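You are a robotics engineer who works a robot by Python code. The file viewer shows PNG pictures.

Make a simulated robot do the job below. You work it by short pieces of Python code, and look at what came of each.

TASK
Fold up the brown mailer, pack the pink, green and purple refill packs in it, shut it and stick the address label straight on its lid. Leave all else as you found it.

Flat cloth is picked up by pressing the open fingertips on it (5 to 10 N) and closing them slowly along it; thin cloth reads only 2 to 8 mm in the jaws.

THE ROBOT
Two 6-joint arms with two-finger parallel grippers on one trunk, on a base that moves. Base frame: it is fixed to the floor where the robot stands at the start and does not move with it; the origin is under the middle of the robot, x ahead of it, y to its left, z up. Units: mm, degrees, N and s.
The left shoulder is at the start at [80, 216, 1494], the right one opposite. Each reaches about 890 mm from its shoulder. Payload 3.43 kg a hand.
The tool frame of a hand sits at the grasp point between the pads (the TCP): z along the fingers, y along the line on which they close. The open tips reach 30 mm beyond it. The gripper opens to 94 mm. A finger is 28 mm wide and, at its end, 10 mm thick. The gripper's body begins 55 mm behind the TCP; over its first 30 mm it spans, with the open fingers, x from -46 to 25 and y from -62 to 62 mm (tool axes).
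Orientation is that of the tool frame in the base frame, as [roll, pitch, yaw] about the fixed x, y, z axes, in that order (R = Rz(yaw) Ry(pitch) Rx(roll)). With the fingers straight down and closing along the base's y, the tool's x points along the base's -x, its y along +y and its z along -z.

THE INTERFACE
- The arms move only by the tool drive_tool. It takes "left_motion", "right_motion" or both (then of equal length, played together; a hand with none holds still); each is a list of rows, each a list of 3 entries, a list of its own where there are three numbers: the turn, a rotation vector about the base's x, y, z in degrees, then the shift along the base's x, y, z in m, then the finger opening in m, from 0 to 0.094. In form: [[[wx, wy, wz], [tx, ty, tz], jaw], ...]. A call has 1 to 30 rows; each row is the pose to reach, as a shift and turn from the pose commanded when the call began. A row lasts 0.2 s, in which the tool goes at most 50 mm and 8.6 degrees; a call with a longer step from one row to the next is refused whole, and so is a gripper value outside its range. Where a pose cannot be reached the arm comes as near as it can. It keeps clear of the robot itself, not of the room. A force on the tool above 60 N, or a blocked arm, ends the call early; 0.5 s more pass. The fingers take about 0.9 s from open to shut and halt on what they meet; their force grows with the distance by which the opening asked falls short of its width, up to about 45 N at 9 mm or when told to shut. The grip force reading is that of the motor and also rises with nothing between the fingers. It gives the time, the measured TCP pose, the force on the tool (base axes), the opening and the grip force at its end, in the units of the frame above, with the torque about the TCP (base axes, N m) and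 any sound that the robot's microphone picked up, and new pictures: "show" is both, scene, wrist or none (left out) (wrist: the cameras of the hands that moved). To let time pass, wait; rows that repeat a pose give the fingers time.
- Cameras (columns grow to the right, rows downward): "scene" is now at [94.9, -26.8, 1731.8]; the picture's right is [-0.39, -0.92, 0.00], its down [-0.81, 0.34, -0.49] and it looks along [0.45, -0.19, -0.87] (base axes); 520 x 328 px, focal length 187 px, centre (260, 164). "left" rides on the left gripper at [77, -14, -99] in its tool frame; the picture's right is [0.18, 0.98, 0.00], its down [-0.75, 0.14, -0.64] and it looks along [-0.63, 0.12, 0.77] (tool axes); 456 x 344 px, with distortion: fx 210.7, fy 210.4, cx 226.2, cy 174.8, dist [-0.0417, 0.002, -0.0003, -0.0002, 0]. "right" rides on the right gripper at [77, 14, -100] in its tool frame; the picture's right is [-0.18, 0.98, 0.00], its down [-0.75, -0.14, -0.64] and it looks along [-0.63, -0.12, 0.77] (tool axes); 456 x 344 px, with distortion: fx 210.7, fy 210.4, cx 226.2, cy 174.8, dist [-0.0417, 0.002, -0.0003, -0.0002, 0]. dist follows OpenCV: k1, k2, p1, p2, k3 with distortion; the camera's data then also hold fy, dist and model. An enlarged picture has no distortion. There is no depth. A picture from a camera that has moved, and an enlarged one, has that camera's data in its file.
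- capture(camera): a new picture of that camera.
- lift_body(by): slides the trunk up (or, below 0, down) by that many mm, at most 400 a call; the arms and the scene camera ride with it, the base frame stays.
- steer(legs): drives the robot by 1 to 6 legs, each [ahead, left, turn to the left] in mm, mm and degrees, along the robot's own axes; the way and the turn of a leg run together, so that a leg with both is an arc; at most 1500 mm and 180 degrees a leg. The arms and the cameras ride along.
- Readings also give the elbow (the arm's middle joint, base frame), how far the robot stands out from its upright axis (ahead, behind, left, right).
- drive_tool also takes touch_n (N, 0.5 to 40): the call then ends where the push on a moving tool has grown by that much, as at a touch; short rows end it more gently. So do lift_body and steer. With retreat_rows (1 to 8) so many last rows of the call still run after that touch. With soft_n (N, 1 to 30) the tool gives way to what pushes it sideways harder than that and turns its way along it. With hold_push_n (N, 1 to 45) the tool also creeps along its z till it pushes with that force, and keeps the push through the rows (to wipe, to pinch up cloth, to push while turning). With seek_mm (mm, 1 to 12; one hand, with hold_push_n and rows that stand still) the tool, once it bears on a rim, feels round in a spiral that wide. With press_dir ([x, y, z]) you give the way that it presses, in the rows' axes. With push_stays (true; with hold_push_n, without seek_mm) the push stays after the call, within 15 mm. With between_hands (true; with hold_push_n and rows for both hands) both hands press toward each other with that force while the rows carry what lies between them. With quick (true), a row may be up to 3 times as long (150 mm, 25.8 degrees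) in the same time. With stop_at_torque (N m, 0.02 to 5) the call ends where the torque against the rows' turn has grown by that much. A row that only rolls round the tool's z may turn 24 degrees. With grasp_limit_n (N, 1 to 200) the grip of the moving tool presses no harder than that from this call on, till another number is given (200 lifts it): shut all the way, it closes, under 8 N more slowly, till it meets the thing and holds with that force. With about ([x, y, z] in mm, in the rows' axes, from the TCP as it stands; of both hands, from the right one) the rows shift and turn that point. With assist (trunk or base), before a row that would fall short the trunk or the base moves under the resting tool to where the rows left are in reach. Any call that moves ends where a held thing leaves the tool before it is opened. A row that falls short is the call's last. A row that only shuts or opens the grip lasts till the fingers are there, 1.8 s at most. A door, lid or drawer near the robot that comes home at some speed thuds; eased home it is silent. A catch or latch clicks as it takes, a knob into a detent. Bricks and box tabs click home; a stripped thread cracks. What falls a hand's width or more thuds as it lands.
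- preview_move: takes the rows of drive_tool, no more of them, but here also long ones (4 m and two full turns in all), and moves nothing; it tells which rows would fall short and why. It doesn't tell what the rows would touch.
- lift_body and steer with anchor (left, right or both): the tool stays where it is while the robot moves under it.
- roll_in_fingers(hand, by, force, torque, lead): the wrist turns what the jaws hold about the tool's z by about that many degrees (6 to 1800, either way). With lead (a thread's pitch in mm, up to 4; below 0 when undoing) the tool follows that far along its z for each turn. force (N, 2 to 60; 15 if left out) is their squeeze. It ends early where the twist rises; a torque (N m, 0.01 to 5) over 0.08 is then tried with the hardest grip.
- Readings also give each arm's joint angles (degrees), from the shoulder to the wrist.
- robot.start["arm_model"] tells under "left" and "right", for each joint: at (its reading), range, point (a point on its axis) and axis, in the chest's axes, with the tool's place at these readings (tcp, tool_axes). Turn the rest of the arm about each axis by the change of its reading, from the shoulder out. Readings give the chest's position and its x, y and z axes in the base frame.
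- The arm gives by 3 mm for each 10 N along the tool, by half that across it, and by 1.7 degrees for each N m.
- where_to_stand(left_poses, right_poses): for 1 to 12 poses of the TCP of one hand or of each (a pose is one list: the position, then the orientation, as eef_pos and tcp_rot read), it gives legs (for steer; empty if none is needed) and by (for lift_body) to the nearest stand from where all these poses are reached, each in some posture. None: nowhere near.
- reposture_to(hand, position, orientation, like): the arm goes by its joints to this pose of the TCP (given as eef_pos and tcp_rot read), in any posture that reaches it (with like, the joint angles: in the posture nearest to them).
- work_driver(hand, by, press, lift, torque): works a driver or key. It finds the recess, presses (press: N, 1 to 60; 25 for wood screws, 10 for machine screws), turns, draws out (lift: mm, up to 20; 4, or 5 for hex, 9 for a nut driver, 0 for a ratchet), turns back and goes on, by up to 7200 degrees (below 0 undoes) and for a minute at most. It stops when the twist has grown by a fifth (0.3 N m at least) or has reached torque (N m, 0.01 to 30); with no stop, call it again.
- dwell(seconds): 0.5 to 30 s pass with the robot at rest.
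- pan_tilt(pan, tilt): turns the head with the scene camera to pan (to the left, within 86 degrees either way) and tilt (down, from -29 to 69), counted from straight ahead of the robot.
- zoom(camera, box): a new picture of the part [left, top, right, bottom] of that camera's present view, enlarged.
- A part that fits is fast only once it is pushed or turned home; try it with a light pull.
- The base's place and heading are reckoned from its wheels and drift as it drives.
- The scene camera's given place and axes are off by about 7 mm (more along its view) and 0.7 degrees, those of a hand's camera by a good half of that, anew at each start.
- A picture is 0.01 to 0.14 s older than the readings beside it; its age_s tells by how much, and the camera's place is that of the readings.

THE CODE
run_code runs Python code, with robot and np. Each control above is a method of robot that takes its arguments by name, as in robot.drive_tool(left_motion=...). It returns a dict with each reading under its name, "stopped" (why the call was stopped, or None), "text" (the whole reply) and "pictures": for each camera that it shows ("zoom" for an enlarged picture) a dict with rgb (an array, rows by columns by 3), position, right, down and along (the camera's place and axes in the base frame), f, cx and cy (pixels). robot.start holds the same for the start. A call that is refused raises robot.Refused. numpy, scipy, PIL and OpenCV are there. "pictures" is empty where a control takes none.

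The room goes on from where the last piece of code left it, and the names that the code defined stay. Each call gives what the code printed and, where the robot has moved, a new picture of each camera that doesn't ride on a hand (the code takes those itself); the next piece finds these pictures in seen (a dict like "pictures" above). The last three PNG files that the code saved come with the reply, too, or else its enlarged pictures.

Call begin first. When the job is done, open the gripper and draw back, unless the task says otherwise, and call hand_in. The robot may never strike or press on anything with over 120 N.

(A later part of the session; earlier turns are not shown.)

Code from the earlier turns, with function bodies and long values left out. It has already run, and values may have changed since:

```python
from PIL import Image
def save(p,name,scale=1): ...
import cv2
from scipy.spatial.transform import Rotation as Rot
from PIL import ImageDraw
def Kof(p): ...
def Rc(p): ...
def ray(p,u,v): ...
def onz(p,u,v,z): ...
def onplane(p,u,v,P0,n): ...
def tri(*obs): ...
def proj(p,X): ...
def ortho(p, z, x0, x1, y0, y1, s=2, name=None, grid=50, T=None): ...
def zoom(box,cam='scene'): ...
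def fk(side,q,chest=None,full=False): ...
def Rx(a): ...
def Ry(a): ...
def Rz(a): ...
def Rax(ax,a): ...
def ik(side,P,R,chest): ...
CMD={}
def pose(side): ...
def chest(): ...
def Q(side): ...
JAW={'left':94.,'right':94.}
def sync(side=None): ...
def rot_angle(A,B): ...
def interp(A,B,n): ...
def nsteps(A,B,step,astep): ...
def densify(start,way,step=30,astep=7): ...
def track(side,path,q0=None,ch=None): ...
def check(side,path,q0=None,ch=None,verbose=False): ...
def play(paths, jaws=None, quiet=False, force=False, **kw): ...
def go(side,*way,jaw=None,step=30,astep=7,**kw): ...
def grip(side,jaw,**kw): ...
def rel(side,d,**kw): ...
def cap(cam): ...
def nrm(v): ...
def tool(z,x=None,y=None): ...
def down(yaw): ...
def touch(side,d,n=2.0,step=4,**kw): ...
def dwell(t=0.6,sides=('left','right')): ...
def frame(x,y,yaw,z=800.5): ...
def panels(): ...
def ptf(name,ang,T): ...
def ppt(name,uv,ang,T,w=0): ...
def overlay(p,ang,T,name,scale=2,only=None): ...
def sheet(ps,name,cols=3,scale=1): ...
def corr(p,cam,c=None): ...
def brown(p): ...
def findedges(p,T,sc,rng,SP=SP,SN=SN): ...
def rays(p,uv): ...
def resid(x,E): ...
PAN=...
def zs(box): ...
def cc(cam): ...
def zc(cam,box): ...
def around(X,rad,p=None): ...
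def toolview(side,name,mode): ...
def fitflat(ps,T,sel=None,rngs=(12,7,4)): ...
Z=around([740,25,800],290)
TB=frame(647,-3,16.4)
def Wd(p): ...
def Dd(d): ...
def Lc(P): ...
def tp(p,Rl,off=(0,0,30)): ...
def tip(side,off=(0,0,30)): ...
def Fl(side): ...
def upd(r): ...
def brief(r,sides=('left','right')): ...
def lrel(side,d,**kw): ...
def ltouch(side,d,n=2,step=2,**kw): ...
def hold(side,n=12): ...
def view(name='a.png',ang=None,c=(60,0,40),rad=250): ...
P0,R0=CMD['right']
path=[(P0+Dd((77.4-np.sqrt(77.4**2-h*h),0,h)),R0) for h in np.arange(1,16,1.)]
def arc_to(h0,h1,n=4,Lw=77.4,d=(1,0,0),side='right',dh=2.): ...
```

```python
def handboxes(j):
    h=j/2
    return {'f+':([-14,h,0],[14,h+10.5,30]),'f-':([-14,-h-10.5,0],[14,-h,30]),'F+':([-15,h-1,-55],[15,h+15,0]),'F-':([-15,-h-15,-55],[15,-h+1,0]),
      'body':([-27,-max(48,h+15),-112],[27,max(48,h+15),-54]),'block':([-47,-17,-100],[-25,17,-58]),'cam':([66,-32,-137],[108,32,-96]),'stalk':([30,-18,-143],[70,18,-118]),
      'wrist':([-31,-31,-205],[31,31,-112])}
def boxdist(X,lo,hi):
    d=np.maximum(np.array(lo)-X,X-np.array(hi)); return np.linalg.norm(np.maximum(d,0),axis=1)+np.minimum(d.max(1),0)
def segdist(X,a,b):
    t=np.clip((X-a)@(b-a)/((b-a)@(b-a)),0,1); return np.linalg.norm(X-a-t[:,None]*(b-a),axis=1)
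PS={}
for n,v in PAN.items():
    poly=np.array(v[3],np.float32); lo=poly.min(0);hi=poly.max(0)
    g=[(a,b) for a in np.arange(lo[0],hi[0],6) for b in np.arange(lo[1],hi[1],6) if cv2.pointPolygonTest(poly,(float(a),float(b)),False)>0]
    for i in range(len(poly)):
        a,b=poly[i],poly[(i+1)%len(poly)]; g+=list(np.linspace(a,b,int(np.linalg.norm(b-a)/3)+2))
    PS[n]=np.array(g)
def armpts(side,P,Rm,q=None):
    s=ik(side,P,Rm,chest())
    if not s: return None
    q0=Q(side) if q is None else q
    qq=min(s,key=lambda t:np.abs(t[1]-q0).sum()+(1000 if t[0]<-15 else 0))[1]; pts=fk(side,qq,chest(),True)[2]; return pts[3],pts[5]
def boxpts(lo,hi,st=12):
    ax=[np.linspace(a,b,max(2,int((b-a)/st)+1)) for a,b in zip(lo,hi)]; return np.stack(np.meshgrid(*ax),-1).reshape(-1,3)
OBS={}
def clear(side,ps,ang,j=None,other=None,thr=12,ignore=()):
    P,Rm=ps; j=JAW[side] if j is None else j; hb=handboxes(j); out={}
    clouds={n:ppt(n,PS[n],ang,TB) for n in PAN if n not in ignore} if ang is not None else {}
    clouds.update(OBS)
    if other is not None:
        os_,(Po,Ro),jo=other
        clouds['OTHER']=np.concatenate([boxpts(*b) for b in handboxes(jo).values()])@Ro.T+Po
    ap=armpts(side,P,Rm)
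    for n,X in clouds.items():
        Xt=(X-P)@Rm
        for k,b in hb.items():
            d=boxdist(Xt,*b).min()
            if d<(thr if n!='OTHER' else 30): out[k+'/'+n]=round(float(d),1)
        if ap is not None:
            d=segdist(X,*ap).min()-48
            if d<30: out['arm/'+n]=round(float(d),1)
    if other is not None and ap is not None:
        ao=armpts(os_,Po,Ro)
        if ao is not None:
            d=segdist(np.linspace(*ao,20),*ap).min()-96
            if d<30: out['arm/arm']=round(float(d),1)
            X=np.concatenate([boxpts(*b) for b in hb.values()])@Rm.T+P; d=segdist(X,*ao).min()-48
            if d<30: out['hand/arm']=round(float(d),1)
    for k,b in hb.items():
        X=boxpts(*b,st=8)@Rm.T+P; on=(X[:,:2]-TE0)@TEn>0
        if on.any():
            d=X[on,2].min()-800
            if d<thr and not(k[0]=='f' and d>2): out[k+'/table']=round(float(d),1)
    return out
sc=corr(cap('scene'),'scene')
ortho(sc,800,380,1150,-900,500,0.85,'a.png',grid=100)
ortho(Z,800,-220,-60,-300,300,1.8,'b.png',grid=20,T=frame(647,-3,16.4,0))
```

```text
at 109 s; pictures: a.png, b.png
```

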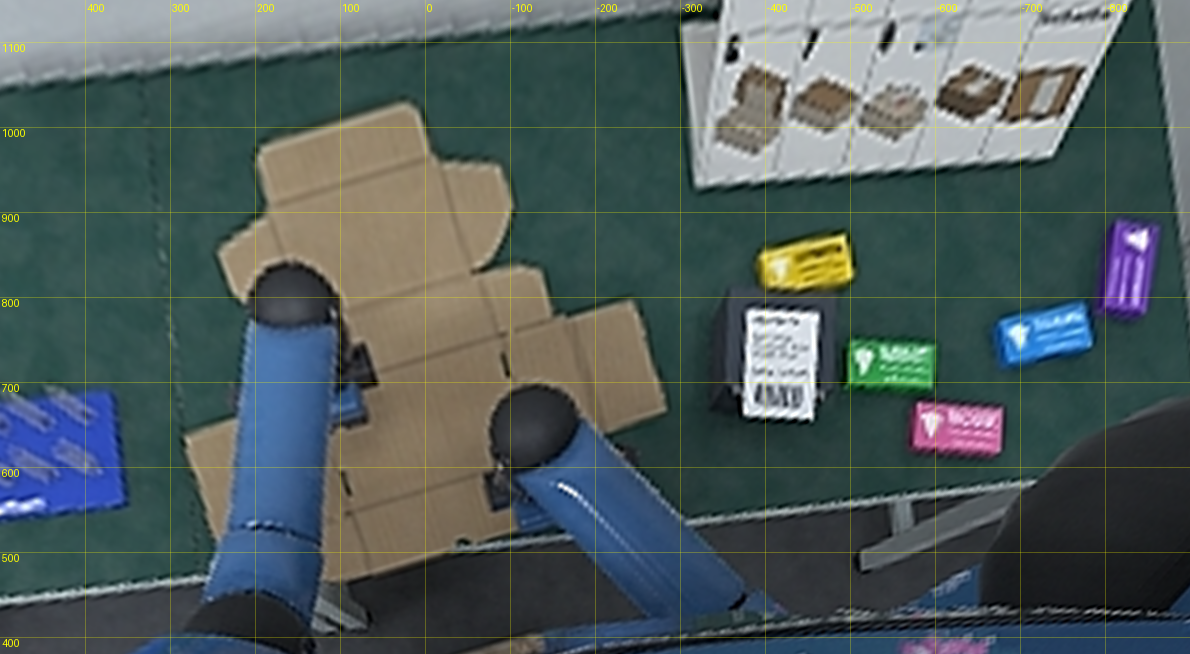

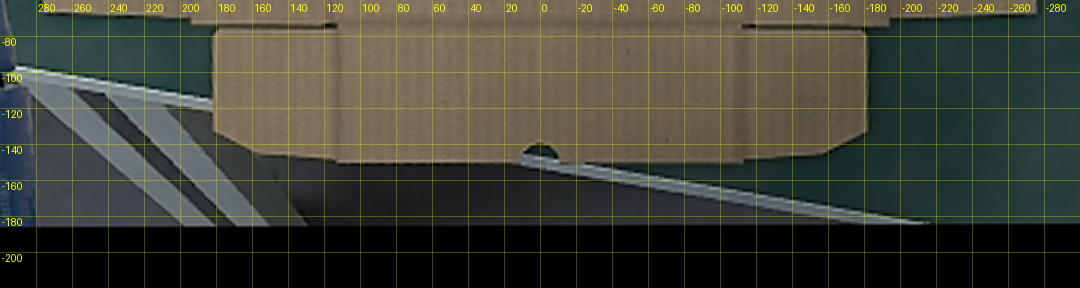

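```python
TE0=Wd((-147,0,0))[:2]; TEn=Dd(nrm((1,-0.175,0)))[:2]
OBS={'printer':boxpts([655,-455,800],[795,-330,872],8),'sleeves':boxpts([540,352,800],[690,560,870],10),'card':boxpts([925,-740,800],[1130,-300,1100],20)}
lrel('left',(0,0,60),quiet=True); sync('left'); lrel('right',(0,0,40),quiet=True)
play({'left':densify(CMD['left'],[tp((-60,200,130),down(-60))]),'right':densify(CMD['right'],[tp((-100,-250,130),down(40))])},quiet=True)
TB=fitflat([around(Wd((110,0,0)),290)],TB)
# left tool: tilted 45 deg forward, camera to the left, broad finger face up
RlF=Ry(-45)@down(-90)
def corner_pose(u,v,w,Rl,off): return tp((u,v,w),Rl,off)
print(RlF)
offF=(0,-10.5,30) if RlF[2,1]<0 else (0,10.5,30)
holdR=tp((25,-55,2),down(0))
qq=None
for th in [-8,0,15,30,45,60,75,90,105,120,135]:
    ps=tp((-74-66*np.cos(np.radians(th)),85,66*np.sin(np.radians(th))),RlF,offF)
    s=max(ik('left',*ps,chest()),key=lambda t:t[0])
    print(th,round(s[0]),s[1],clear('left',ps,{'F':max(0,th+4)},0,('right',holdR,80)))
print(clear('right',holdR,{'F':135},80))
```

```text
! left off by 11.4 mm 0.5 deg
  ! left off by 4.5 mm 0.5 deg
fit [648.64, -2.94, 16.94] [150] 0.47
[[-0.   0.7  0.7]
 [ 1.   0.   0. ]
 [-0.   0.7 -0.7]]
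-8 41 [-63.4 -24.8   0.   89.  -51.7 -54.    1.9] {'f+/F': -1.3, 'f-/F': 9.2}
0 40 [-63.6 -25.6   0.   91.4 -50.8 -55.1   0.5] {'f+/F': -3.4, 'f-/F': 7.1}
15 39 [-62.8 -26.8   0.   95.6 -49.3 -56.5  -2.8] {'f+/F': -0.2, 'f-/F': 10.3}
30 39 [-60.6 -27.5   0.   99.1 -47.7 -56.9  -7. ] {'f+/F': 3.1}
45 38 [-57.4 -27.6   0.  101.8 -46.  -56.4 -11.8] {'f+/F': 5.3}
60 39 [-53.4 -27.    0.  103.6 -44.  -55.3 -17. ] {'f+/F': 5.1}
75 40 [-49.3 -25.9   0.  104.2 -42.  -53.8 -22.1] {'f+/F': 4.9}
90 42 [-45.3 -24.3   0.  103.6 -40.  -52.  -26.6] {'f+/F': 4.6, 'f-/F': 11.7}
105 44 [-41.9 -22.4   0.  102.  -38.4 -50.1 -30.3] {'f+/F': 4.4, 'f-/F': 9.2}
120 46 [-39.  -20.2   0.   99.3 -37.3 -47.9 -32.8] {'f+/F': 4.1, 'f-/F': 6.2}
135 48 [-36.8 -18.1   0.   95.8 -36.9 -45.5 -34. ] {'f+/F': 3.4, 'f-/F': 2.6}
{'f+/base': 1.0, 'f-/base': 1.0, 'f-/oR': 9.4}
at 113 s; pictures: scene, 130_zoom.png
```

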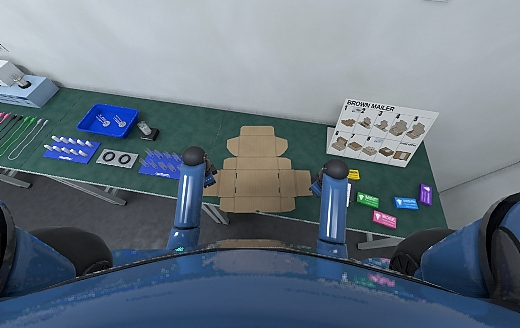

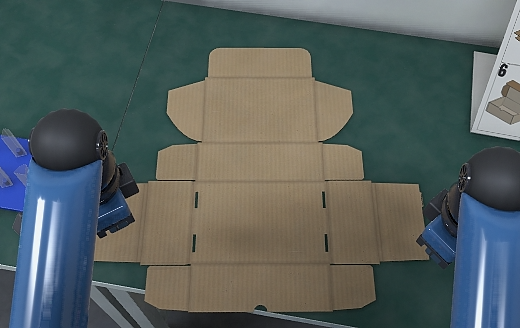

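```python
def settle(side,ps,tol=1.2):
    for _ in range(2):
        sync(side)
        if np.linalg.norm(CMD[side][0]-ps[0])<tol: break
        go(side,ps,quiet=True)
def arcp(th,r=67,v=92): return tp((-74-r*np.cos(np.radians(th)),v,1+r*np.sin(np.radians(th))),RlF,offF)
p0=tp((-175,92,-22),RlF,offF)
play({'right':densify(CMD['right'],[tp((25,-55,80),down(0)),tp((25,-55,10),down(0))]),'left':densify(CMD['left'],[tp((-185,92,60),RlF,offF),p0])},{'right':80})
ltouch('right',(0,0,-14)); hold('right',20)
settle('left',p0)
go('left',tp((-143,92,-15),RlF,offF),step=6,touch_n=4)
for a,b in[(0,15),(15,30),(30,45),(45,60)]:
    play({'left':densify(CMD['left'],[arcp(t) for t in np.arange(a,b+1,5)],step=6)},quiet=True); dwell(0.8,['left'])
overlay(cc('right'),{'F':60},TB,'b.png'); view(ang={'F':60})
```

```text
! right off by 78.8 mm 4.9 deg
  ! left off by 97.0 mm 7.9 deg
  right tip [  9.5 -79.1  83.4] F [0.3 0.2 0.5] T [0.0, -0.03, -0.02] w 79.9 g 0.0
  left tip [-173.4  108.2   63.3] F [-0.5  0.9 -0.3] T [0.0, -0.02, 0.0] w 0.0 g 31.2
  >> left hand out of reach, approached as far as the arm can: row 7 (row 7: the arm would meet the robot's body; short by 6.0 mm and 1.0 degrees)
  right tip [ 11.1 -77.9  70.7] F [-0.  -0.8 -0.8] T [0.0, 0.0, 0.01] w 79.9 g 0.0
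  right tip [ 11.1 -79.   34.4] F [ 0.1  0.2 -0.3] T [0.03, 0.04, 0.02] w 79.9 g 0.1
  ! left off by 97.2 mm 7.9 deg
  ! left off by 97.2 mm 7.9 deg
  ! left off by 97.0 mm 7.9 deg
  left tip [-141.1  109.5   70.1] F [-0.3 -0.5 -0.1] T [0.03, 0.0, -0.03] w 0.0 g 31.5
  left tip [-145.3   92.3   11.2] F [0.3 0.1 0.2] T [0.02, -0.03, 0.0] w 0.0 g 31.6
  left tip [-139.3   91.7   27.2] F [-0.3 -0.1 -0.2] T [-0.01, 0.0, -0.06] w 0.0 g 31.1
  left tip [-127.8   93.2   40.7] F [-0.1  0.  -0. ] T [-0.02, 0.01, -0.02] w 0.0 g 31.0
  left tip [-112.9   92.2   51.3] F [ 0.1  0.3 -0.1] T [0.02, -0.02, 0.0] w 0.0 g 31.2
at 132 s; pictures: scene, b.png, a.png
```

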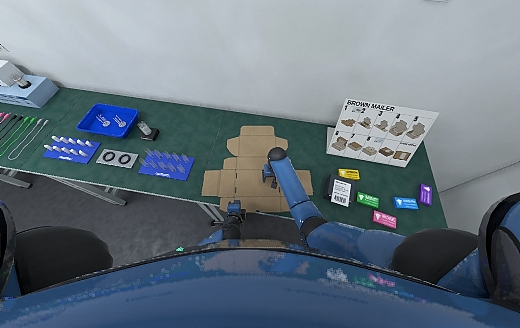

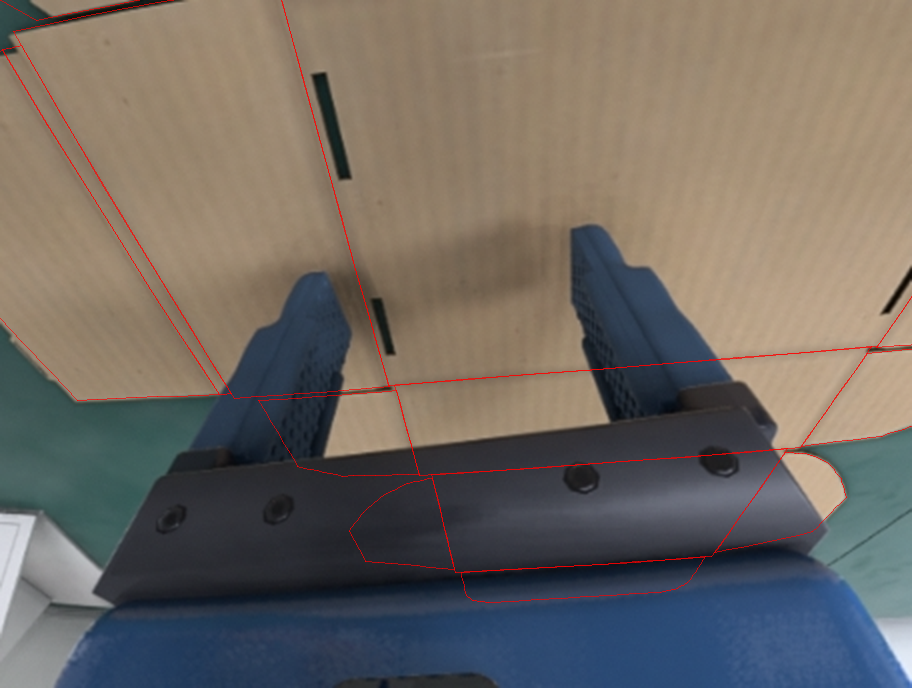

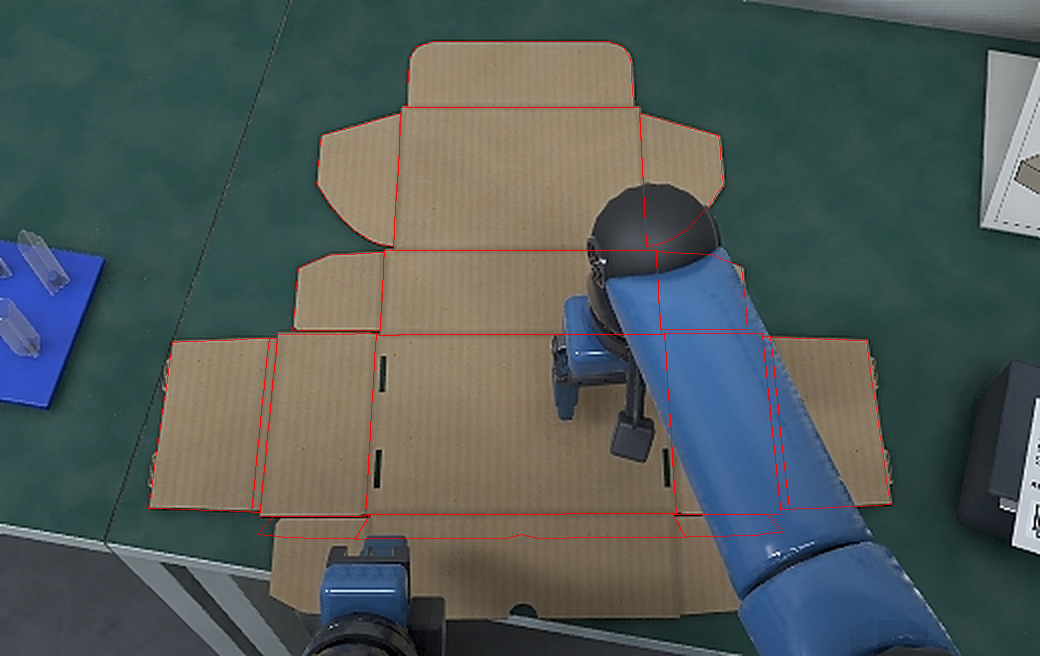

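```python
def mkrows(side,path,jw=None):
    P0,R0=CMD[side]; j=JAW[side] if jw is None else jw
    return [[Rot.from_matrix(R@R0.T).as_rotvec(degrees=True).tolist(),((P-P0)/1000).tolist(),float(j)/1000] for P,R in path]
sync()
r=robot.preview_move(left_motion=mkrows('left',[p0])); print(r)
for name,Rl in [('t30',Ry(-30)@down(-90)),('t35y',Rz(-30)@Ry(-35)@down(-90)),('t45y',Rz(-40)@Ry(-45)@down(-90))]:
    r=robot.preview_move(left_motion=mkrows('left',[tp((-170,92,60),Rl,offF),tp((-170,92,-20),Rl,offF)])); print(name,r['text'], max(ik('left',*tp((-170,92,-20),Rl,offF),chest()),key=lambda t:t[0])[1])
print(Q('left'))
```

```text
{'stopped': None, 'text': "left hand would fall short: row 1 (row 1: the arm would meet the robot's body; short by 55.0 mm and 0.0 degrees; no clear posture reaches the last pose from here; it does with the base -100.0 mm ahead and 0.0 to the left; it does with the tool turned by [-4.0, 14.0, 0.0] degrees about the base axes; with assist the robot looks for a place from which the rows are in reach)", 'left hand would fall short': "row 1 (row 1: the arm would meet the robot's body; short by 55.0 mm and 0.0 degrees; no clear posture reaches the last pose from here; it does with the base -100.0 mm ahead and 0.0 to the left; it does with the tool turned by [-4.0, 14.0, 0.0] degrees about the base axes; with assist the robot looks for a place from which the rows are in reach)", 'pictures': {}}
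t30 every row is in reach [-56.8 -26.6   0.   95.8 -30.6 -55.8 -18.3]
t35y every row is in reach [-33.5 -32.6   0.   96.1  -4.8 -28.6 -82.5]
t45y every row is in reach [ -12.7  -33.1    0.    90.1 -127.9   23.9   20.8]
[-51.5 -27.9   0.  104.4 -43.4 -54.1 -18.8]
at 132 s; pictures: scene
```

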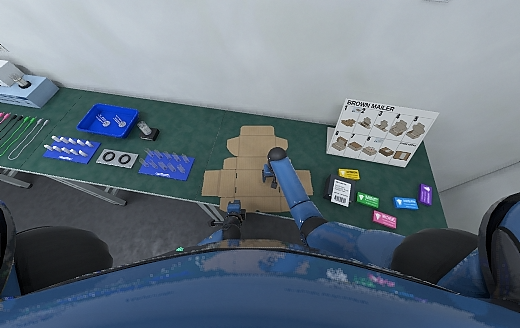

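```python
class Short(Exception): pass
def preview(paths,jaws=None):
    n=max(len(p) for p in paths.values()); idx=np.unique(np.round(np.linspace(0,n-1,min(n,30))).astype(int))
    r=robot.preview_move(**{s+'_motion':mkrows(s,[p[min(i,len(p)-1)] for i in idx],(jaws or {}).get(s) if not isinstance((jaws or {}).get(s),(list,np.ndarray)) else None) for s,p in paths.items()})
    return r['text']
def play(paths,jaws=None,quiet=False,force=False,**kw):
    jaws=jaws or {}
    n=max(len(p) for p in paths.values())
    paths={s:list(p)+[p[-1]]*(n-len(p)) for s,p in paths.items()}
    if not force:
        for s,p in paths.items():
            m,j=check(s,p)
            if m<0.5 or j>45:
                check(s,p,verbose=True); raise Short(f'{s}: margin {m:.1f} jump {j:.1f}')
        t=preview(paths,jaws)
        if 'fall short' in t: raise Short(t)
    for i in range(0,n,30):
        args={}
        for s,p in paths.items():
            P0,R0=CMD[s]; jw=jaws.get(s,JAW[s]); rows=[]
            for k in range(i,min(n,i+30)):
                P,R=p[k]; j=jw[min(k,len(jw)-1)] if isinstance(jw,(list,np.ndarray)) else jw
                rows.append([Rot.from_matrix(R@R0.T).as_rotvec(degrees=True).tolist(),((P-P0)/1000).tolist(),float(j)/1000])
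            args[s+'_motion']=rows
        r=upd(robot.drive_tool(**args,**kw))
        if 'out of reach' in r['text']:
            sync(); brief(r); raise Short('fell short')
        for s,p in paths.items():
            JAW[s]=args[s+'_motion'][-1][2]*1000
            if r['stopped'] or 'hold_push_n' in kw or 'soft_n' in kw: sync(s)
            else:
                CMD[s]=p[min(n,i+30)-1]
                e=np.linalg.norm(pose(s)[0]-CMD[s][0]); ea=rot_angle(pose(s)[1],CMD[s][1])
                if e>4 or ea>1.5: print(f'  ! {s} off by {e:.1f} mm {ea:.1f} deg')
                if np.linalg.norm(r[s+'_contact_force'])<1.5 and (e>4 or ea>1.5): sync(s)
        if r['stopped']: break
    if not quiet or r['stopped']: brief(r,list(paths))
    if r['stopped'] and 'touch_n' not in kw and 'stop_at_torque' not in kw: raise Short('stopped')
    return r
def land(side,d=(0,0,-16),n=2,step=2):
    r=ltouch(side,d,n,step)
    if not r['stopped']: raise Short('no touch')
RlF=Ry(-33)@down(-90)
p0=tp((-172,92,-26),RlF,offF)
go('left',tp((-172,92,60),RlF,offF),p0)
go('right',tp((25,-55,35),down(0)),tp((25,-55,10),down(0)),jaw=80)
land('right'); hold('right',20)
settle('left',p0)
go('left',tp((-142,92,-22),RlF,offF),step=6,touch_n=4)
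save(cc('left'),'b.png',2)
```

```text
left tip [-182.3   93.5  -31.7] F [-0.2  0.1 -1.2] T [0.0, 0.0, -0.04] w 0.0 g 31.2
  right tip [ 25.6 -54.2   8.6] F [-0.2 -0.2 -0.5] T [-0.02, -0.0, -0.02] w 79.9 g 0.0
  right tip [ 24.9 -54.8   2.9] F [-0.7 -0.4  1.5] T [-0.04, 0.01, -0.02] w 79.9 g 0.0
  STOPPED: stopped in row 5 (right hand): the force on the tool changed by as much as was asked; the commanded pose now l
  right tip [ 25.  -54.8   2.7] F [-3.5 -2.6 16.6] T [-0.03, 0.13, 0.03] w 79.9 g 0.0
  left tip [-149.1   93.2  -25.8] F [-0.9 -0.1  0.1] T [0.02, 0.01, -0.01] w 0.0 g 31.4
at 141 s; pictures: scene, b.png
```

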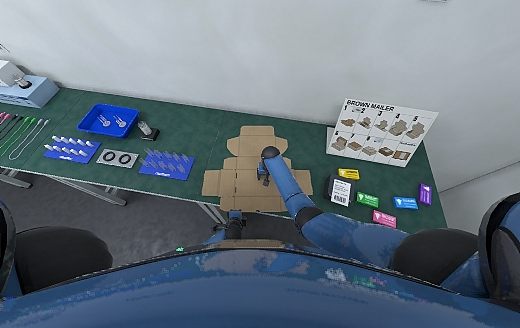

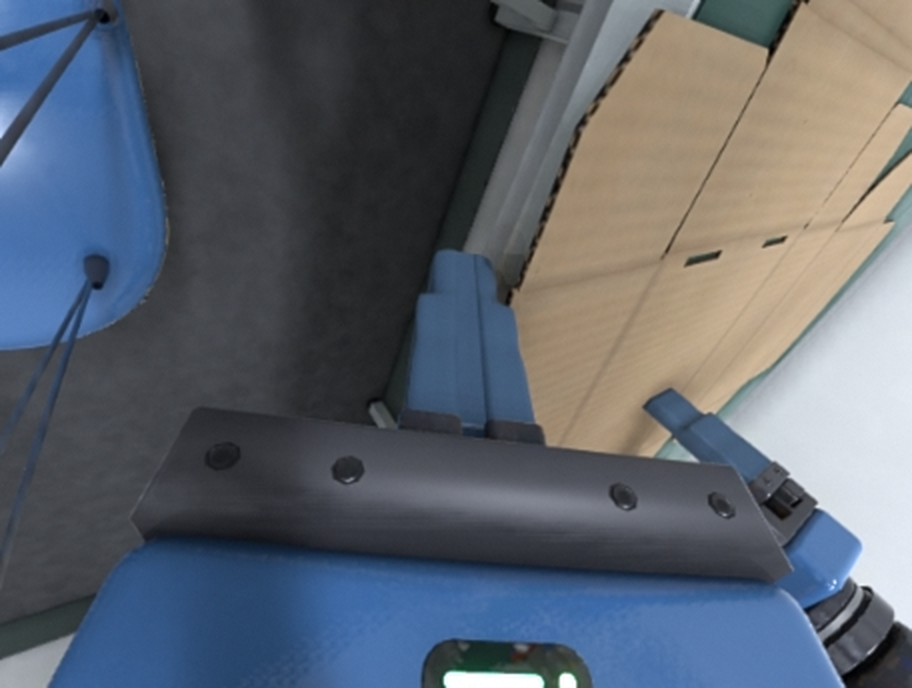

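```python
def arcF(th,d=18,v=92):
    c,s=np.cos(np.radians(th)),np.sin(np.radians(th))
    if th<=57: return tp((-74-77.4*c-s,v,1+77.4*s-c),RlF,(0,10.5,30-d))
    r=77.4-d; return tp((-74-r*c-s,v,1+r*s-c),RlF,offF)
for a,b in[(0,10),(10,20),(20,30),(30,45),(45,60),(60,75),(75,90)]:
    play({'left':densify(CMD['left'],[arcF(t) for t in np.arange(a,b+1,5)],step=7)},quiet=True); print(b,end=''); dwell(0.8,['left'])
    if np.linalg.norm(Fl('left'))>9: break
overlay(cc('left'),{'F':b},TB,'b.png'); view(ang={'F':b})
```

```text
10  left tip [-146.9   93.    -8. ] F [-2.   0.6 -2.4] T [0.03, -0.01, -0.04] w 0.0 g 31.4
20  left tip [-144.6   95.     4.7] F [-1.   0.1 -3.4] T [0.05, 0.07, 0.0] w 0.0 g 31.0
30  left tip [-140.1   93.8   17.9] F [-2.3  1.5 -3.4] T [0.05, 0.04, -0.02] w 0.0 g 31.0
45  left tip [-127.3   93.1   33.4] F [-1.8  0.6 -2.6] T [0.03, 0.06, -0.01] w 0.0 g 31.2
60  left tip [-111.2   92.8   46.8] F [-3.3  0.2 -2.1] T [0.0, 0.11, -0.05] w 0.0 g 31.1
75  left tip [-97.8  92.8  52.4] F [-3.4  2.8 -2.2] T [0.07, 0.12, 0.06] w 0.0 g 31.3
90  left tip [-84.   94.4  54.9] F [-3.7  2.8  0.7] T [0.08, 0.03, 0.05] w 0.0 g 30.9
at 154 s; pictures: scene, b.png, a.png
```

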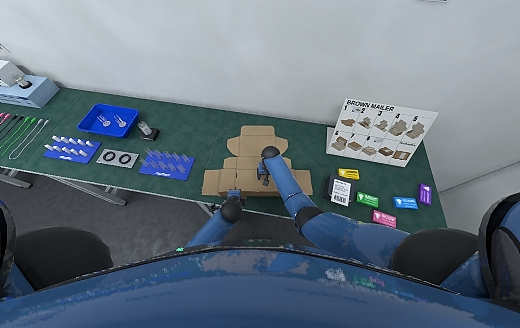

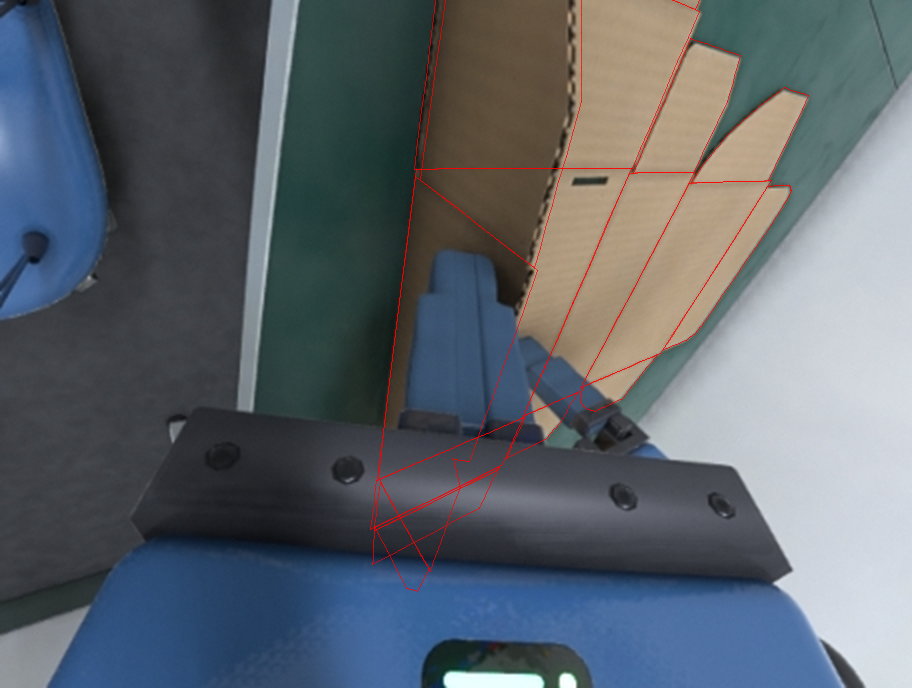

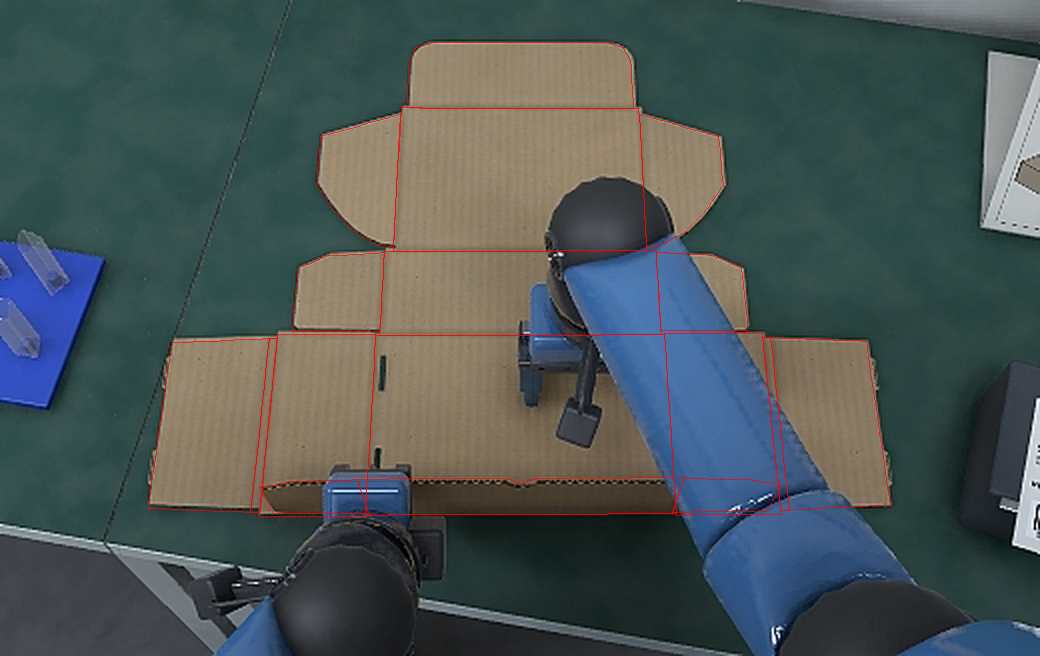

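```python
play({'left':densify(CMD['left'],[arcF(t) for t in np.arange(90,111,5)],step=7)},quiet=True); dwell(1.0,['left'])
pA=cc('left')
for t in(100,95,90,85,80,70):
    play({'left':densify(CMD['left'],[arcF(t)],step=7)},quiet=True); print(t,end=''); dwell(0.6,['left'])
def fan(p,name,panel,angs,base,scale=2,pts=None):
    im=Image.fromarray(p['rgb']).resize((p['rgb'].shape[1]*scale,p['rgb'].shape[0]*scale),Image.LANCZOS); d=ImageDraw.Draw(im,'RGBA')
    cols=[(255,0,0),(0,255,0),(0,160,255),(255,255,0),(255,0,255),(0,255,255),(255,255,255)]
    for k,a in enumerate(angs):
        an=dict(base);an[panel]=a
        for n in (pts or [panel]):
            X=ppt(n,PAN[n][3],an,TB); X=np.concatenate([np.linspace(X[i],X[i+1],8) for i in range(len(X)-1)])
            c=(X-p['position'])@Rc(p); ok=(c[:,2]>10)&(np.hypot(c[:,0],c[:,1])<1.9*c[:,2]); uv=(proj(p,X)+.5)*scale-.5
            for i in range(len(uv)-1):
                if ok[i] and ok[i+1]: d.line([tuple(uv[i]),tuple(uv[i+1])],fill=cols[k%7]+(190,))
        d.text((5,5+12*k),f'{panel} {a}',fill=cols[k%7])
    im.save(name)
fan(pA,'a.png','F',[100,105,110,115],{},pts=['F','eFL'])
fan(cc('left'),'b.png','F',[70,80,90,100],{},pts=['F','eFL'])
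```

```text
left tip [-63.2  93.9  52.7] F [-3.7 -0.1  0.2] T [0.03, 0.07, -0.02] w 0.0 g 31.1
100  left tip [-72.4  93.   54.1] F [-1.7  0.9  0.5] T [0.01, 0.03, 0.02] w 0.0 g 31.3
95  left tip [-76.   93.1  55.1] F [-1.2  0.1  0.8] T [-0.02, 0.03, -0.02] w 0.0 g 31.4
90  left tip [-81.3  93.9  55.1] F [-1.8  0.8  0.7] T [-0.01, -0.01, -0.01] w 0.0 g 31.4
85  left tip [-85.8  93.5  54.6] F [-1.1  0.4  0.4] T [-0.02, 0.01, -0.02] w 0.0 g 31.1
80  left tip [-91.4  93.   53.4] F [-0.2 -0.  -0.2] T [0.0, 0.01, -0.02] w 0.0 g 31.5
70  left tip [-101.6   93.3   50.7] F [-0.   0.1 -0.5] T [0.0, -0.03, -0.01] w 0.0 g 31.6
at 165 s; pictures: scene, a.png, b.png
```

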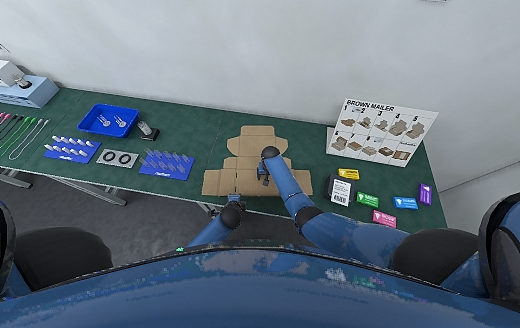

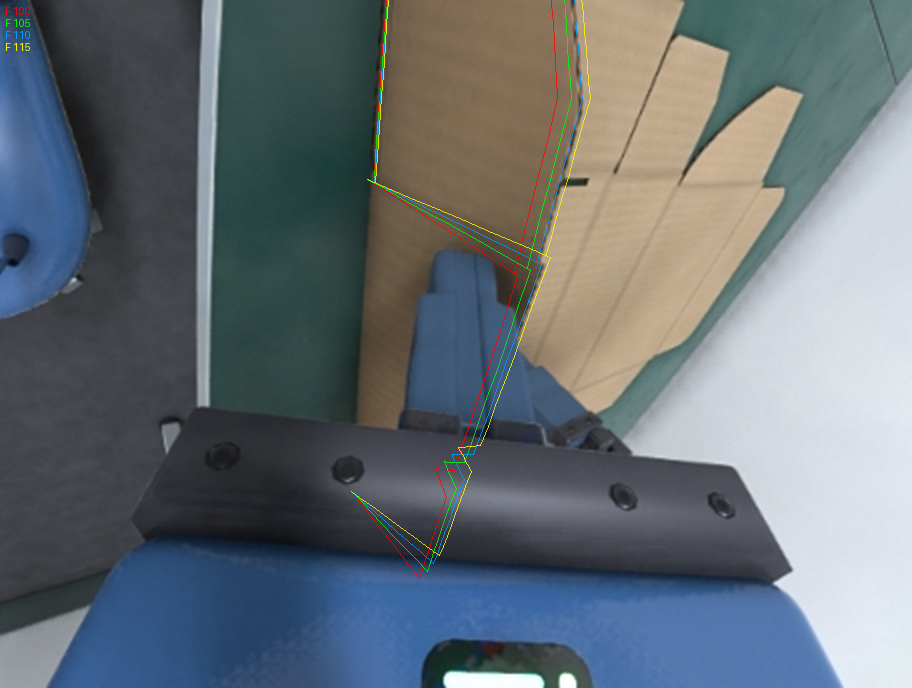

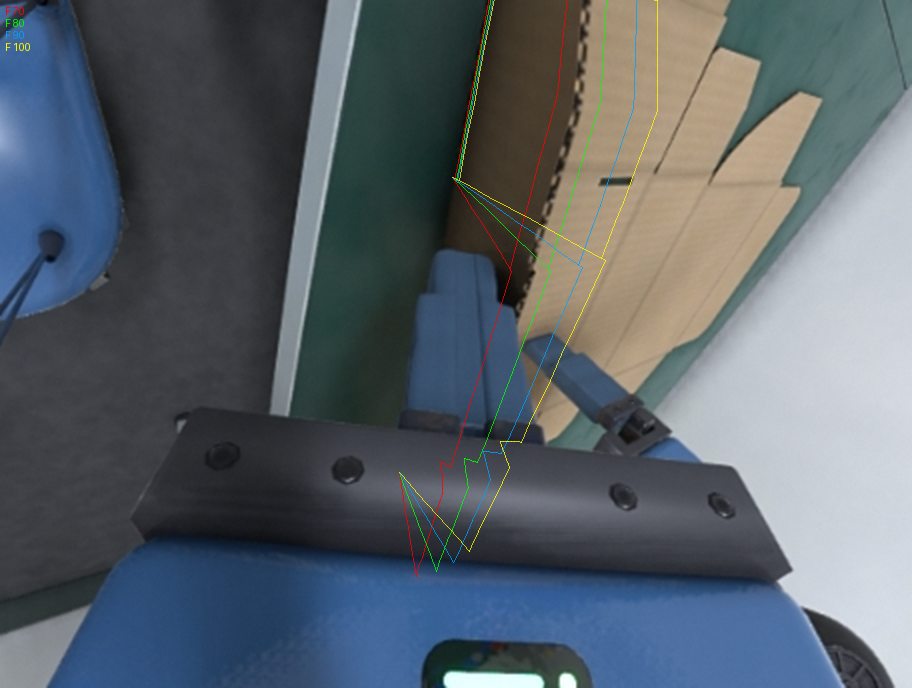

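```python
play({'left':densify(CMD['left'],[arcF(t) for t in list(np.arange(75,126,5))+[127]],step=7)},quiet=True); dwell(1.5,['left'])
pA=cc('left')
play({'left':densify(CMD['left'],[arcF(t) for t in np.arange(120,74,-5)],step=7)},quiet=True); dwell(1.0,['left'])
fan(pA,'a.png','F',[120,125,130],{},pts=['F','eFL'])
fan(cc('left'),'b.png','F',[80,85,90,95],{},pts=['F','eFL'])
dwell(10,['left'])
fan(cc('left'),'c.png','F',[80,85,90,95],{},pts=['F','eFL'])
```

```text
left tip [-46.7  92.8  44.6] F [-3.7  0.6  1.7] T [0.02, 0.02, -0.01] w 0.0 g 31.4
  ! left off by 4.2 mm 0.4 deg
  left tip [-95.1  93.3  53.2] F [0.  0.2 0.1] T [-0.03, -0.02, -0.01] w 0.0 g 30.9
  left tip [-95.1  93.3  53.2] F [ 0.1 -0.1 -0. ] T [-0.02, -0.03, -0.02] w 0.0 g 31.4
at 182 s; pictures: scene, a.png, b.png, c.png
```

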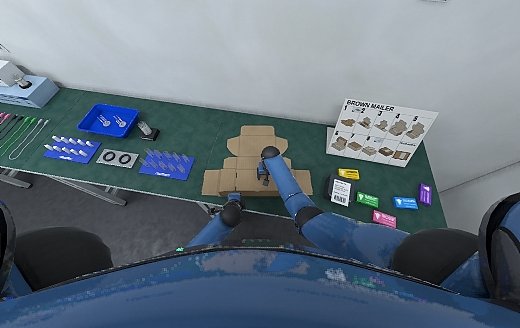

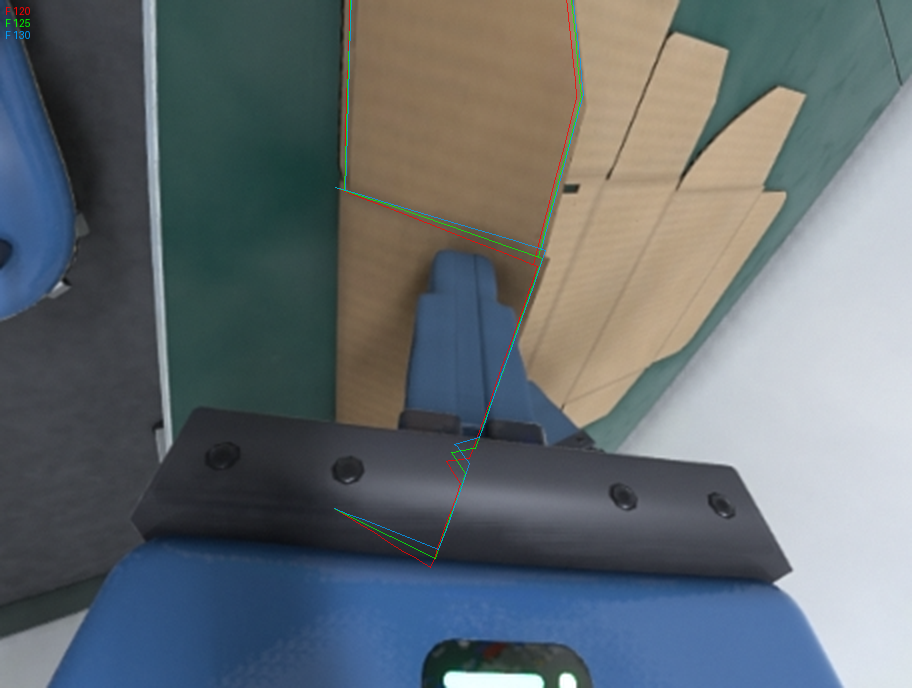

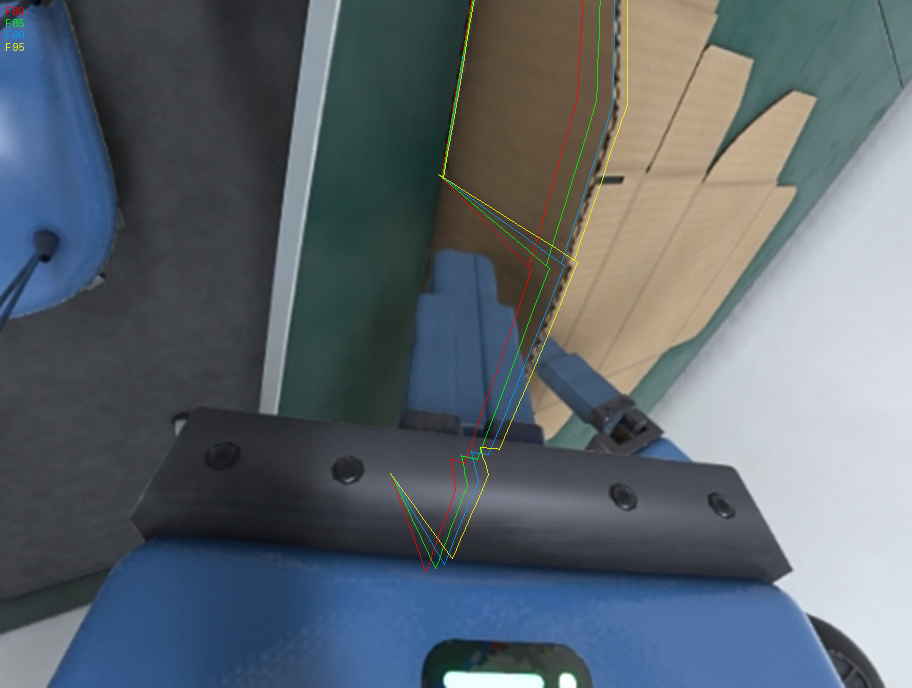

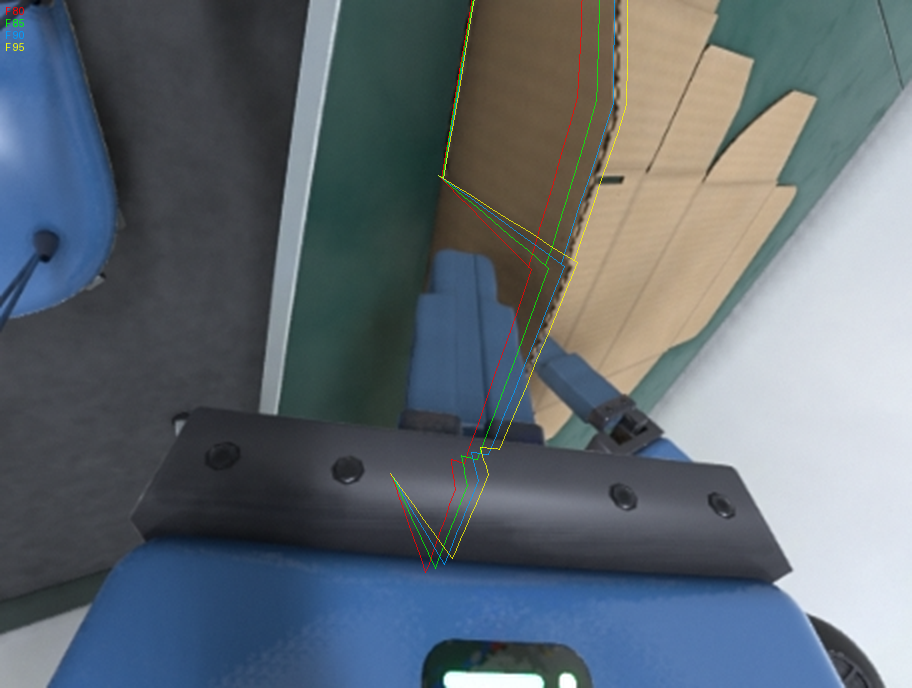

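```python
ANG={'F':91}
def release(side,up=30):
    sync(side); P,Rm=pose(side)
    rows=[[[0,0,0],[0,0,z/1000],JAW[side]/1000] for z in(up*.3,up*.6,up)]
    r=upd(robot.drive_tool(**{side+'_motion':rows})); sync(side); brief(r,[side])
go('left',tp((-110,110,130),RlF,offF),tp((-20,230,170),down(-20)),quiet=True)
release('right',40); go('right',tp((25,-55,130),down(0)),tp((-20,-220,170),down(20)),jaw=0,quiet=True)
def chz(z): c=chest(); return (np.array([c[0][0],c[0][1],z]),c[1])
def best(side,ps,ch=None):
    s=[t for t in ik(side,*ps,ch or chest())]
    if not s: return None
    t=max(s,key=lambda t:t[0]); return round(t[0]),np.round(t[1]).astype(int).tolist()
for z in(1340,1300,1260):
    print(z)
    for yaw in(180,0):
        print(' wing vertical',yaw,best('left',tp((235,184,0),down(yaw)),chz(z)),' tilted',best('left',tp((235,160,15),Rx(-45)@down(yaw)),chz(z)))
    for th in(45,90,135):
        print('  ',th,best('left',tp((74+160*np.cos(np.radians(th)),145,160*np.sin(np.radians(th))),Rx(-45)@down(180)),chz(z)),best('left',tp((74+160*np.cos(np.radians(th)),145,160*np.sin(np.radians(th))),Rx(-45)@down(0)),chz(z)))
    print(' hold',best('right',tp((-25,-65,2),Rx(50)@down(0)),chz(z)),best('right',tp((20,0,2),down(0)),chz(z)))
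print(Rx(-45)@down(180))
```

```text
right tip [ 25.3 -53.7  33.9] F [ 0.1 -0.2 -0.4] T [-0.02, -0.0, -0.03] w 79.9 g 0.1
[688.5 -47.2 888.4] 23.4 [-21.4  13.3   0.   78.3   0.  -91.6  20.9]
[688.5 -47.6 912.5] 19.0 [-21.3  13.    0.   82.9   0.  -96.   20.9]
[688.6 -47.9 936.5] 14.7 [ -21.3   13.1    0.    87.2    0.  -100.3   20.8]
[688.6 -48.3 960.5] 10.6 [ -21.3   13.4    0.    91.    -0.  -104.4   20.8]
[689.4 -76.8 967.2] 8.5 [ -18.1   11.1    0.    95.5   -0.  -106.5   14.3]
[ 690.2 -105.3  973.8] 6.6 [ -14.7    9.     0.    99.5   -0.  -108.4    7.6]
[ 691.1 -133.7  980.5] 4.9 [ -11.1    7.1    0.   103.     0.  -110.1    0.6]
[ 691.9 -162.2  987.2] 3.3 [  -7.3    5.6    0.   106.1    0.  -111.7   -6.5]
[ 692.8 -190.7  993.8] 1.8 [  -3.2    4.4    0.   108.8    0.  -113.2  -14. ]
[ 693.6 -219.2 1000.5] 0.3 [   1.1    3.6    0.   111.1    0.  -114.7  -21.6]
Traceback (most recent call last):
  File "code32", line 8, in <module>
    release('right',40); go('right',tp((25,-55,130),down(0)),tp((-20,-220,170),down(20)),jaw=0,quiet=True)
                         ~~^^^^^^^^^^^^^^^^^^^^^^^^^^^^^^^^^^^^^^^^^^^^^^^^^^^^^^^^^^^^^^^^^^^^^^^^^^^^^^^
  File "code8", line 66, in go
    return play({side:densify(CMD[side],way,step,astep)},{side:jaw} if jaw is not None else None,**kw)
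  File "code28", line 15, in play
    check(s,p,verbose=True); raise Short(f'{s}: margin {m:.1f} jump {j:.1f}')
                             ^^^^^^^^^^^^^^^^^^^^^^^^^^^^^^^^^^^^^^^^^^^^^^^^
Short: right: margin 0.3 jump 7.6
at 187 s; pictures: scene
```

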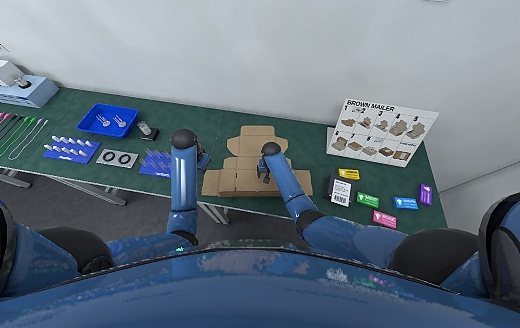

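```python
def chz(z,du=0): c=chest(); return (np.array([c[0][0],c[0][1],z])+Dd((du,0,0)),c[1])
def best(side,ps,ch=None):
    s=[t for t in ik(side,*ps,ch or chest())]
    if not s: return None
    t=max(s,key=lambda t:t[0]); return round(t[0]),np.round(t[1]).astype(int).tolist()
print(Lc(chest()[0]))
for z,du in((1340,0),(1300,0),(1260,0),(1380,50),(1340,50)):
    ch=chz(z,du); print(z,du)
    print(' wing vertical',best('left',tp((228,187,0),down(0)),ch),' tilted',best('left',tp((228,160,15),Rx(-45)@down(0)),ch))
    for th in(45,90,135):
        print('  ',th,best('left',tp((74+160*np.cos(np.radians(th)),145,160*np.sin(np.radians(th))),Rx(-45)@down(180)),ch),best('left',tp((74+160*np.cos(np.radians(th)),145,160*np.sin(np.radians(th))),Rx(-45)@down(0)),ch))
    print(' hold',best('right',tp((-25,-65,2),Rx(50)@down(0)),ch),best('right',tp((20,0,2),down(0)),ch))
print(Rx(-45)@down(180))
```

```text
[-461.2    6.2  665.4]
1340 0
 wing vertical (11, [-3, 52, 0, 23, 0, -76, 3])  tilted None
   45 (14, [9, 38, 0, 58, -135, 101, -2]) (14, [9, 38, 0, 58, 45, -101, -2])
   90 (-1, [12, 21, 0, 96, 51, -116, -167]) (-1, [12, 21, 0, 96, 51, -116, 13])
   135 (-3, [15, 2, 0, 113, 50, -118, -171]) (-3, [15, 2, 0, 113, 50, -118, 9])
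 hold (19, [5, 1, 0, 92, 50, -96, -2]) (12, [-28, 16, 0, 87, 0, -103, 28])
1300 0
 wing vertical (27, [-3, 48, 0, 40, 0, -88, 3])  tilted None
   45 (9, [9, 39, 0, 65, -133, 106, 3]) (9, [9, 39, 0, 65, 47, -106, 3])
   90 (-5, [12, 23, 0, 100, 53, -120, -161]) (-5, [12, 23, 0, 100, 53, -120, 19])
   135 (-7, [15, 4, 0, 118, 54, -122, -165]) (-7, [15, 4, 0, 118, 54, -122, 15])
 hold (15, [5, 1, 0, 99, 51, -100, 4]) (5, [-28, 17, 0, 92, 0, -110, 28])
1260 0
 wing vertical (19, [-3, 47, 0, 49, 0, -96, 3])  tilted (17, [10, 52, 0, 29, 44, -91, -13])
   45 (5, [9, 40, 0, 69, -132, 110, 8]) (5, [9, 40, 0, 69, 48, -110, 8])
   90 (-9, [12, 27, 0, 103, 57, -124, -155]) (-9, [12, 27, 0, 103, 57, -124, 25])
   135 (-11, [15, 8, 0, 122, 58, -126, -157]) (-11, [15, 8, 0, 122, 58, -126, 23])
 hold (10, [5, 1, 0, 105, 52, -105, 9]) (-1, [-28, 19, 0, 97, 0, -116, 28])
1380 50
 wing vertical (33, [-3, 37, 0, 45, 0, -82, 3])  tilted None
   45 (13, [10, 28, 0, 68, -135, 102, -2]) (13, [10, 28, 0, 68, 45, -102, -2])
   90 (0, [13, 11, 0, 102, 50, -115, -171]) (0, [13, 11, 0, 102, 50, -115, 9])
   135 (0, [18, -7, 0, 115, -132, 115, 1]) (0, [18, -7, 0, 115, 48, -115, 1])
 hold (23, [6, -6, 0, 92, 50, -92, -8]) (17, [-31, 9, 0, 90, 0, -98, 31])
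1340 50
 wing vertical (24, [-3, 36, 0, 55, 0, -91, 3])  tilted (22, [11, 42, 0, 35, 44, -88, -17])
   45 (8, [10, 29, 0, 75, -133, 107, 3]) (8, [10, 29, 0, 75, 47, -107, 3])
   90 (-5, [13, 14, 0, 107, 52, -120, -165]) (-5, [13, 14, 0, 107, 52, -120, 15])
   135 (-5, [18, -5, 0, 121, 51, -120, -172]) (-5, [18, -5, 0, 121, 51, -120, 8])
 hold (18, [6, -7, 0, 100, 50, -97, -2]) (10, [-31, 9, 0, 96, 0, -105, 31])
[[ 1.  -0.   0. ]
 [-0.  -0.7 -0.7]
 [ 0.   0.7 -0.7]]
at 187 s; pictures: none, as the robot has not moved
```

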